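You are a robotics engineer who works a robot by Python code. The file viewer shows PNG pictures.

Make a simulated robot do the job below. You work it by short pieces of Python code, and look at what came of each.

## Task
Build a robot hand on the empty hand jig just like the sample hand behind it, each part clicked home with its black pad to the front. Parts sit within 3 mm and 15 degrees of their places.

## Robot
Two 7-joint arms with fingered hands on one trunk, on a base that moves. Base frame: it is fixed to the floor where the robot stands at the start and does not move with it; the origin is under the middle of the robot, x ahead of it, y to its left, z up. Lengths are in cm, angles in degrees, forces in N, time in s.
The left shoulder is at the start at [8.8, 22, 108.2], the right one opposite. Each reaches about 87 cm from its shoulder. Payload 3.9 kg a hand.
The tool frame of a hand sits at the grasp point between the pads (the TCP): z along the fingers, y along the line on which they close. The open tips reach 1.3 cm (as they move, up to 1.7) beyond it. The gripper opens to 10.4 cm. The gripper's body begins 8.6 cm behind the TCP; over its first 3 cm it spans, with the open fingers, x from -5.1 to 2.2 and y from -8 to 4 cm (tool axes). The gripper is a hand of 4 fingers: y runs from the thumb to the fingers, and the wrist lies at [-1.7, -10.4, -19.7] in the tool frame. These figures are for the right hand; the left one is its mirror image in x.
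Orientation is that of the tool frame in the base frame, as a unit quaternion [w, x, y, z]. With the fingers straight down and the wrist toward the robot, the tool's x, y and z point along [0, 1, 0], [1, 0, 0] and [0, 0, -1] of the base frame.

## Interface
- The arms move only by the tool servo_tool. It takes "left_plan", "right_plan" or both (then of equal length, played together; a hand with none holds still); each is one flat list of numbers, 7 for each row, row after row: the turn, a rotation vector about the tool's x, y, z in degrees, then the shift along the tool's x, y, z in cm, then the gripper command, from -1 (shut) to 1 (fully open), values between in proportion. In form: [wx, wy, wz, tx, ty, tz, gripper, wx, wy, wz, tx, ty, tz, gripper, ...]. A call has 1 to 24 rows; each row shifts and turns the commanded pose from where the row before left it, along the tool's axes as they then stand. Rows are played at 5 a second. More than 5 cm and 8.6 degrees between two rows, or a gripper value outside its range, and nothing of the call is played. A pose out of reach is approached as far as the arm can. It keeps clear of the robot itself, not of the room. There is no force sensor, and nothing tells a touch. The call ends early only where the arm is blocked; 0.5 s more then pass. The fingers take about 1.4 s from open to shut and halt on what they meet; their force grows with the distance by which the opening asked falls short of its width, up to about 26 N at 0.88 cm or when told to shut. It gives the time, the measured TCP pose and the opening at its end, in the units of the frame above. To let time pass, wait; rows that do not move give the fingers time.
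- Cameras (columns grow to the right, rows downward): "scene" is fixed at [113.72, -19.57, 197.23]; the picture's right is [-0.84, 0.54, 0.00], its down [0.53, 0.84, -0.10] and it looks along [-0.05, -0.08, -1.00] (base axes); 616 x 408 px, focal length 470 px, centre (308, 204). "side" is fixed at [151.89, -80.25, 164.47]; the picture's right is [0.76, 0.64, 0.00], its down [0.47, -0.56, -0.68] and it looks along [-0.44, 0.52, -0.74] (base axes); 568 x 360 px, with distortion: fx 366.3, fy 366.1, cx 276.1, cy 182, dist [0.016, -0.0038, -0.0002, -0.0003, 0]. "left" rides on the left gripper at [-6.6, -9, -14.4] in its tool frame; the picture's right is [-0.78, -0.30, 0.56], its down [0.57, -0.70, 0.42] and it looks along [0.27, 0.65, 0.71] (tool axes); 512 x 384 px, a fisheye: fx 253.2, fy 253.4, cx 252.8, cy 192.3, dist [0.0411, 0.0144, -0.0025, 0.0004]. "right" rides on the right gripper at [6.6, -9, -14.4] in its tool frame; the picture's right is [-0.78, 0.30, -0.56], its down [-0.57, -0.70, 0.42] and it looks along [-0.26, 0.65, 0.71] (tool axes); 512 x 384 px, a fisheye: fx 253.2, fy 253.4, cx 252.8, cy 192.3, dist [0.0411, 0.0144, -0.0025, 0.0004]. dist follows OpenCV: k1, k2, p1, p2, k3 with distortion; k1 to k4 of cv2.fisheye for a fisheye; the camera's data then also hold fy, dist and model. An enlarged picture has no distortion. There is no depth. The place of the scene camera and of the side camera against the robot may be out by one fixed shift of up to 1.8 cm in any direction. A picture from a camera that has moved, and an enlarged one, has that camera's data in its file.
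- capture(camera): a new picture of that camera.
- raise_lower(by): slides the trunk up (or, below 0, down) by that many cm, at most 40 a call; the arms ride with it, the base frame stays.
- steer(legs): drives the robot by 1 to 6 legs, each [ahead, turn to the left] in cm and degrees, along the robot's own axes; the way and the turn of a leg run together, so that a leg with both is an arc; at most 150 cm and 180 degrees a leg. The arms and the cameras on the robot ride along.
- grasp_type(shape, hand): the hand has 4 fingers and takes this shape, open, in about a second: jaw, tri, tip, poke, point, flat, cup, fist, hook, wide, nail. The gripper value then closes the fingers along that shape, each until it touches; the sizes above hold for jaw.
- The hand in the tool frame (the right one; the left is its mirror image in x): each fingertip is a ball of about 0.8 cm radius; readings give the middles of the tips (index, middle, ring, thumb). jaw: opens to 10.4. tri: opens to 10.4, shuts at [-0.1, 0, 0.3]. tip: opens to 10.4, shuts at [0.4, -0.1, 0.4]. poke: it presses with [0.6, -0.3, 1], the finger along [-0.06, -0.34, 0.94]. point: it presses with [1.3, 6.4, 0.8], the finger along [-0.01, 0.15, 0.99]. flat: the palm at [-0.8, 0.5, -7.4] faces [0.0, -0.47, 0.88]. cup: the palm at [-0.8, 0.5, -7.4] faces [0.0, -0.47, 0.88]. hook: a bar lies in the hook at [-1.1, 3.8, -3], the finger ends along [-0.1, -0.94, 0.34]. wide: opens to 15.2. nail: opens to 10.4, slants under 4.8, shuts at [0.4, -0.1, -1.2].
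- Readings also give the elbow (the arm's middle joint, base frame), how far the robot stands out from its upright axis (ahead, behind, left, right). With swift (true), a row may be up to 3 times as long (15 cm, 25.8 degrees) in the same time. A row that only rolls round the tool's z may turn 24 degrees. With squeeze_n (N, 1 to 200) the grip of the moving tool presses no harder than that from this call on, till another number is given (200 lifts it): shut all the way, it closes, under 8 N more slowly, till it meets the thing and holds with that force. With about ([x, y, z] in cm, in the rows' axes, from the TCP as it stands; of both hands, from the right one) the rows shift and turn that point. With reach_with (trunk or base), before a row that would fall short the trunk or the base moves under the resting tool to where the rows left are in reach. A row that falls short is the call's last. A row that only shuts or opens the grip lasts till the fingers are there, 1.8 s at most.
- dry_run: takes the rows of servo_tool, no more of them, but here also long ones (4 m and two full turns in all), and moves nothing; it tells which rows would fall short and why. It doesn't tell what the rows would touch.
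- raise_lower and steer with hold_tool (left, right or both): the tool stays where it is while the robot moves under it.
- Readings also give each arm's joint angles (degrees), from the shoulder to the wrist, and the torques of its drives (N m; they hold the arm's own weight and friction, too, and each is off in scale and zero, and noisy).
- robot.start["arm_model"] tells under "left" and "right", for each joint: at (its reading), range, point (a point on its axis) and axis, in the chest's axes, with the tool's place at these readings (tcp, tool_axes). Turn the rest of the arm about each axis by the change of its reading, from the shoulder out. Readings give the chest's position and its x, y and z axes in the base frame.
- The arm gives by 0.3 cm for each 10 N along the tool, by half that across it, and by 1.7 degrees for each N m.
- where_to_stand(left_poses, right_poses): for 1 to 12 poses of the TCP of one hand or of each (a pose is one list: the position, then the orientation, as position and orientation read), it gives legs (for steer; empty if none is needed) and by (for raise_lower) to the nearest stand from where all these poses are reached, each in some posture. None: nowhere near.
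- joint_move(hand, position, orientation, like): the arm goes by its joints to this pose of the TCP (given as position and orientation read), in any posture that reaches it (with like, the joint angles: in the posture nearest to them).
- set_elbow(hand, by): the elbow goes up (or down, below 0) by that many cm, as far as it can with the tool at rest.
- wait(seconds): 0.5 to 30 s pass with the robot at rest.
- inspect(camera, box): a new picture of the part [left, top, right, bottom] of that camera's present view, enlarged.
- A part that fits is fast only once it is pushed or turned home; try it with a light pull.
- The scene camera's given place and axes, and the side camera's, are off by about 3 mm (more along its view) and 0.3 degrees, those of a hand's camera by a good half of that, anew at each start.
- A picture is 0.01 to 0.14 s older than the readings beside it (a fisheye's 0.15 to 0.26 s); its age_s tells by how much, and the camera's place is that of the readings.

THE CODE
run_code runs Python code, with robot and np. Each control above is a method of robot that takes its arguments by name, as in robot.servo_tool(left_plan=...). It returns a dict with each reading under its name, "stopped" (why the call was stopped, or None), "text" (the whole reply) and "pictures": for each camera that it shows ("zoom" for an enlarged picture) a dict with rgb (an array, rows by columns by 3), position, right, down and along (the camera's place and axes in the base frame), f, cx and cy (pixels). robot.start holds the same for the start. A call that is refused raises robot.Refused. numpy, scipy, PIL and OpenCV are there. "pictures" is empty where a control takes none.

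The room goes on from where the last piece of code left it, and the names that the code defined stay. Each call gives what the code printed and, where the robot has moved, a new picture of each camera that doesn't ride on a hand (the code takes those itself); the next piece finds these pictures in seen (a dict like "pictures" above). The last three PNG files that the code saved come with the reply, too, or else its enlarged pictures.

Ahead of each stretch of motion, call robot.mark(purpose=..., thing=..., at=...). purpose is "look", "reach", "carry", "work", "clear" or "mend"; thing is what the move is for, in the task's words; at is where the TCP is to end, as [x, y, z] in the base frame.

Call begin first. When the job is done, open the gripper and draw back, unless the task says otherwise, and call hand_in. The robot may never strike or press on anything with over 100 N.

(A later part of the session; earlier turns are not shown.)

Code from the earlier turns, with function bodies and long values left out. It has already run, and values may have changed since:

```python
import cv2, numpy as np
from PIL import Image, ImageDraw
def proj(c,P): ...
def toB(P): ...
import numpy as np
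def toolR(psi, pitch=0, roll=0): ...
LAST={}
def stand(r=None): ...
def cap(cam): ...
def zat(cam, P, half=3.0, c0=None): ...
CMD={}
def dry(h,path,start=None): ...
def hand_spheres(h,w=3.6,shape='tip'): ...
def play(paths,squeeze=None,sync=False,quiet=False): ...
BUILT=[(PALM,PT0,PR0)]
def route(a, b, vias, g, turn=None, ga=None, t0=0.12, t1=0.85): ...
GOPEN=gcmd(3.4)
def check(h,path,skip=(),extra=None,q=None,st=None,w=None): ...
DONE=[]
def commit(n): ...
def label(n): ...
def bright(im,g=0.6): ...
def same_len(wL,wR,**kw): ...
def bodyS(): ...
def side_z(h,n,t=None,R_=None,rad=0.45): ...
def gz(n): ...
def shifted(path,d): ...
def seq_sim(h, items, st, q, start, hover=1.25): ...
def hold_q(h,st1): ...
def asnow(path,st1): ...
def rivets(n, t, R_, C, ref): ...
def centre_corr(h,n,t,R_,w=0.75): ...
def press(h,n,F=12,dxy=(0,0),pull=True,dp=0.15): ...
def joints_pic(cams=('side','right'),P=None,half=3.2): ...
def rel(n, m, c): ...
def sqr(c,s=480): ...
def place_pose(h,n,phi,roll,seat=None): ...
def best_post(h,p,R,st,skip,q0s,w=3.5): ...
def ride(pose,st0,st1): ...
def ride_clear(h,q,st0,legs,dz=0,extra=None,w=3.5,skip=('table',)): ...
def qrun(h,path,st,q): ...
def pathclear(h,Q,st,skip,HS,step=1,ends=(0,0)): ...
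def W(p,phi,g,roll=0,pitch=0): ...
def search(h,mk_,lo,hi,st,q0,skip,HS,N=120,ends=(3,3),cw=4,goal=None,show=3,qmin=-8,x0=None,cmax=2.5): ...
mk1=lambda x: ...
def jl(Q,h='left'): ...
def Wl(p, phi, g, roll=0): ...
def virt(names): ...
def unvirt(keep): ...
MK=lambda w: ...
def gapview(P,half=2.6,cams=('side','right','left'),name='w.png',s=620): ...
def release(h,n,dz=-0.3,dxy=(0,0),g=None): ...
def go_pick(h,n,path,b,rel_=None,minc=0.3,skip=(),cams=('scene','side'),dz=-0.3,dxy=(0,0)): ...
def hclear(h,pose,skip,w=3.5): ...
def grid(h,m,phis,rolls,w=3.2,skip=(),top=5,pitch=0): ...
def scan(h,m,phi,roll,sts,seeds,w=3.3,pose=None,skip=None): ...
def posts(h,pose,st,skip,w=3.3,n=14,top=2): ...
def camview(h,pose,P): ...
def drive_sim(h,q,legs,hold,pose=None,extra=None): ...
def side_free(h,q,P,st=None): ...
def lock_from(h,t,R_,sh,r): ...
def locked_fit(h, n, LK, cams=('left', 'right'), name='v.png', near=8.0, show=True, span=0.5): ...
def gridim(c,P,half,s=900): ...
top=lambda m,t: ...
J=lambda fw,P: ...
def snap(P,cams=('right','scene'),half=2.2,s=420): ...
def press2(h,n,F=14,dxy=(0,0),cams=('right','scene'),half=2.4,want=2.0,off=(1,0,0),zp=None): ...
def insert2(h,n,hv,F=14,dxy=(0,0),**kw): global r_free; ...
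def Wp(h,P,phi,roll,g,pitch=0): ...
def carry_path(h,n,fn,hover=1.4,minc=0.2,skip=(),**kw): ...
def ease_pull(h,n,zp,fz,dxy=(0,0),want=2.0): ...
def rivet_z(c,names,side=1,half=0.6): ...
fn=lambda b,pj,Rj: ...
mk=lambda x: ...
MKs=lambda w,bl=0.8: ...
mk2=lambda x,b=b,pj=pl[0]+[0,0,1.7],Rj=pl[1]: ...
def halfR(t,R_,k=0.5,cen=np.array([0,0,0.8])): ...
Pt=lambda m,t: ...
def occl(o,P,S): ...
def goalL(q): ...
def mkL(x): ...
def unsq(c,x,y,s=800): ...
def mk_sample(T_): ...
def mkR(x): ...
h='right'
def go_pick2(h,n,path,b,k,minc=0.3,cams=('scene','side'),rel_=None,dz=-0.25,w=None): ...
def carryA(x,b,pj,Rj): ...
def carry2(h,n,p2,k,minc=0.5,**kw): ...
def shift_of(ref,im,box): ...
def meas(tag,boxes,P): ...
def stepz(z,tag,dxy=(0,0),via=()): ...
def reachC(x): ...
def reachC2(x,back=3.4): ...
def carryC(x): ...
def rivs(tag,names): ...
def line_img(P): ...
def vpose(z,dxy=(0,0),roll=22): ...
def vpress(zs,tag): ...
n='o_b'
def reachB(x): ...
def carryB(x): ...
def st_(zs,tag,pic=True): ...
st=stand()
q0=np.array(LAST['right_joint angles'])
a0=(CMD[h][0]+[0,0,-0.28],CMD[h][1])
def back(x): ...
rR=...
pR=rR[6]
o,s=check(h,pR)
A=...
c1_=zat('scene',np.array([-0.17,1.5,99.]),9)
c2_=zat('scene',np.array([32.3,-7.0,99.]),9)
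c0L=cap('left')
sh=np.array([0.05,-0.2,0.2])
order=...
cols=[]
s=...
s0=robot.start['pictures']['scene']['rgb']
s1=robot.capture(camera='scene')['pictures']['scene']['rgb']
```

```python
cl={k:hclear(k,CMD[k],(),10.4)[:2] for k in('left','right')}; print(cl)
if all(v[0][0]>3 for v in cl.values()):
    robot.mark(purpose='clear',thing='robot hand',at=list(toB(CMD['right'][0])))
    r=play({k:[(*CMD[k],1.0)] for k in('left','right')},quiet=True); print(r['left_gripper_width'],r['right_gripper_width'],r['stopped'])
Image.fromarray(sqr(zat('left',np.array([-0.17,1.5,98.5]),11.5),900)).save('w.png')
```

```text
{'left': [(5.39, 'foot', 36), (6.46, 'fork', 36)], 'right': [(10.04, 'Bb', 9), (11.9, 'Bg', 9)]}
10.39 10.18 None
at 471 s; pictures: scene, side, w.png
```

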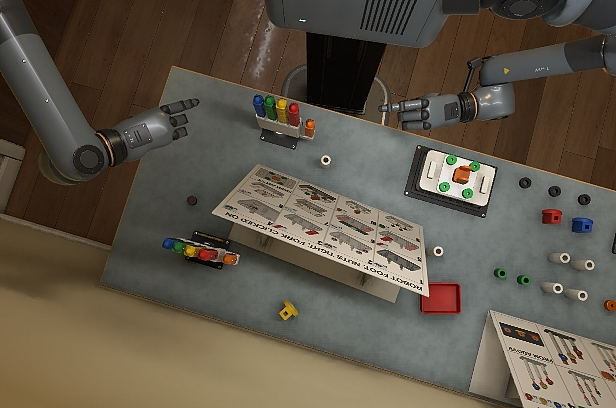

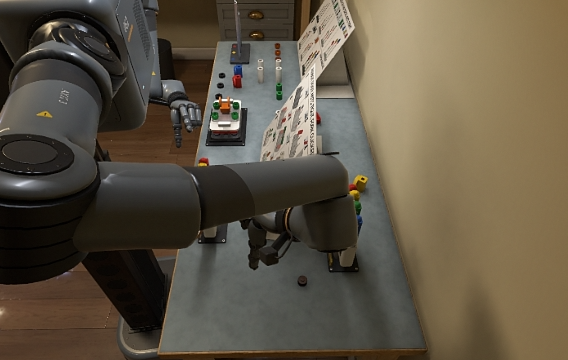

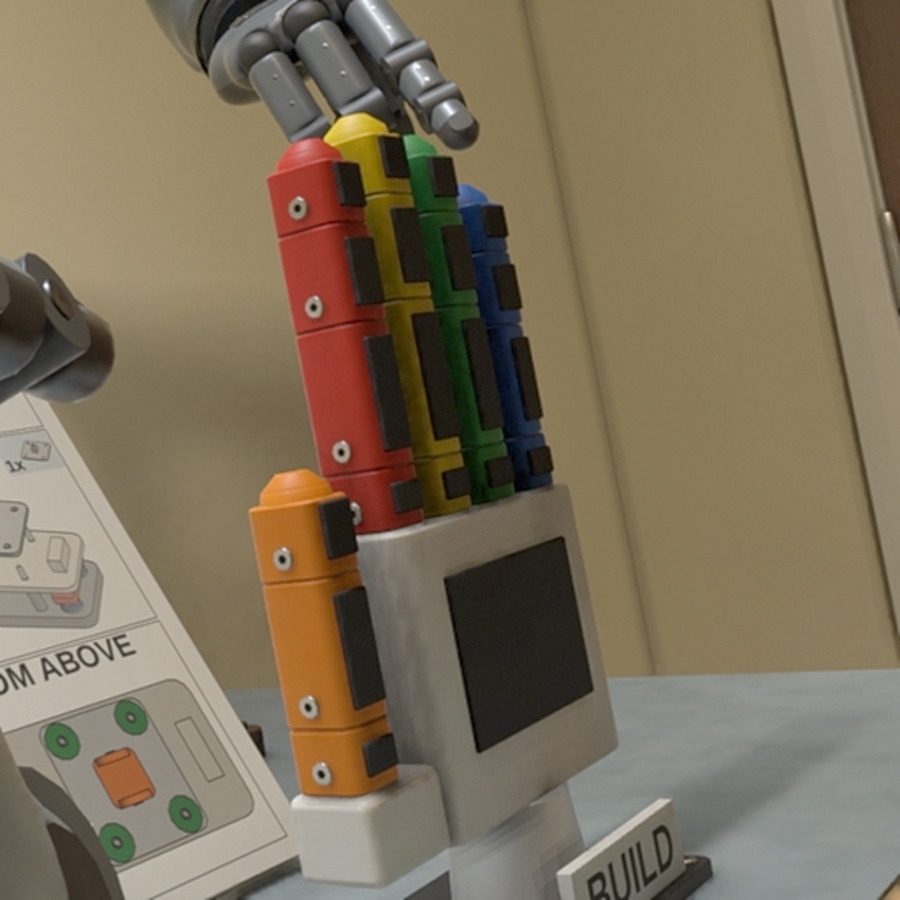

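Request:
hand_in()

```text
Handed in.
```

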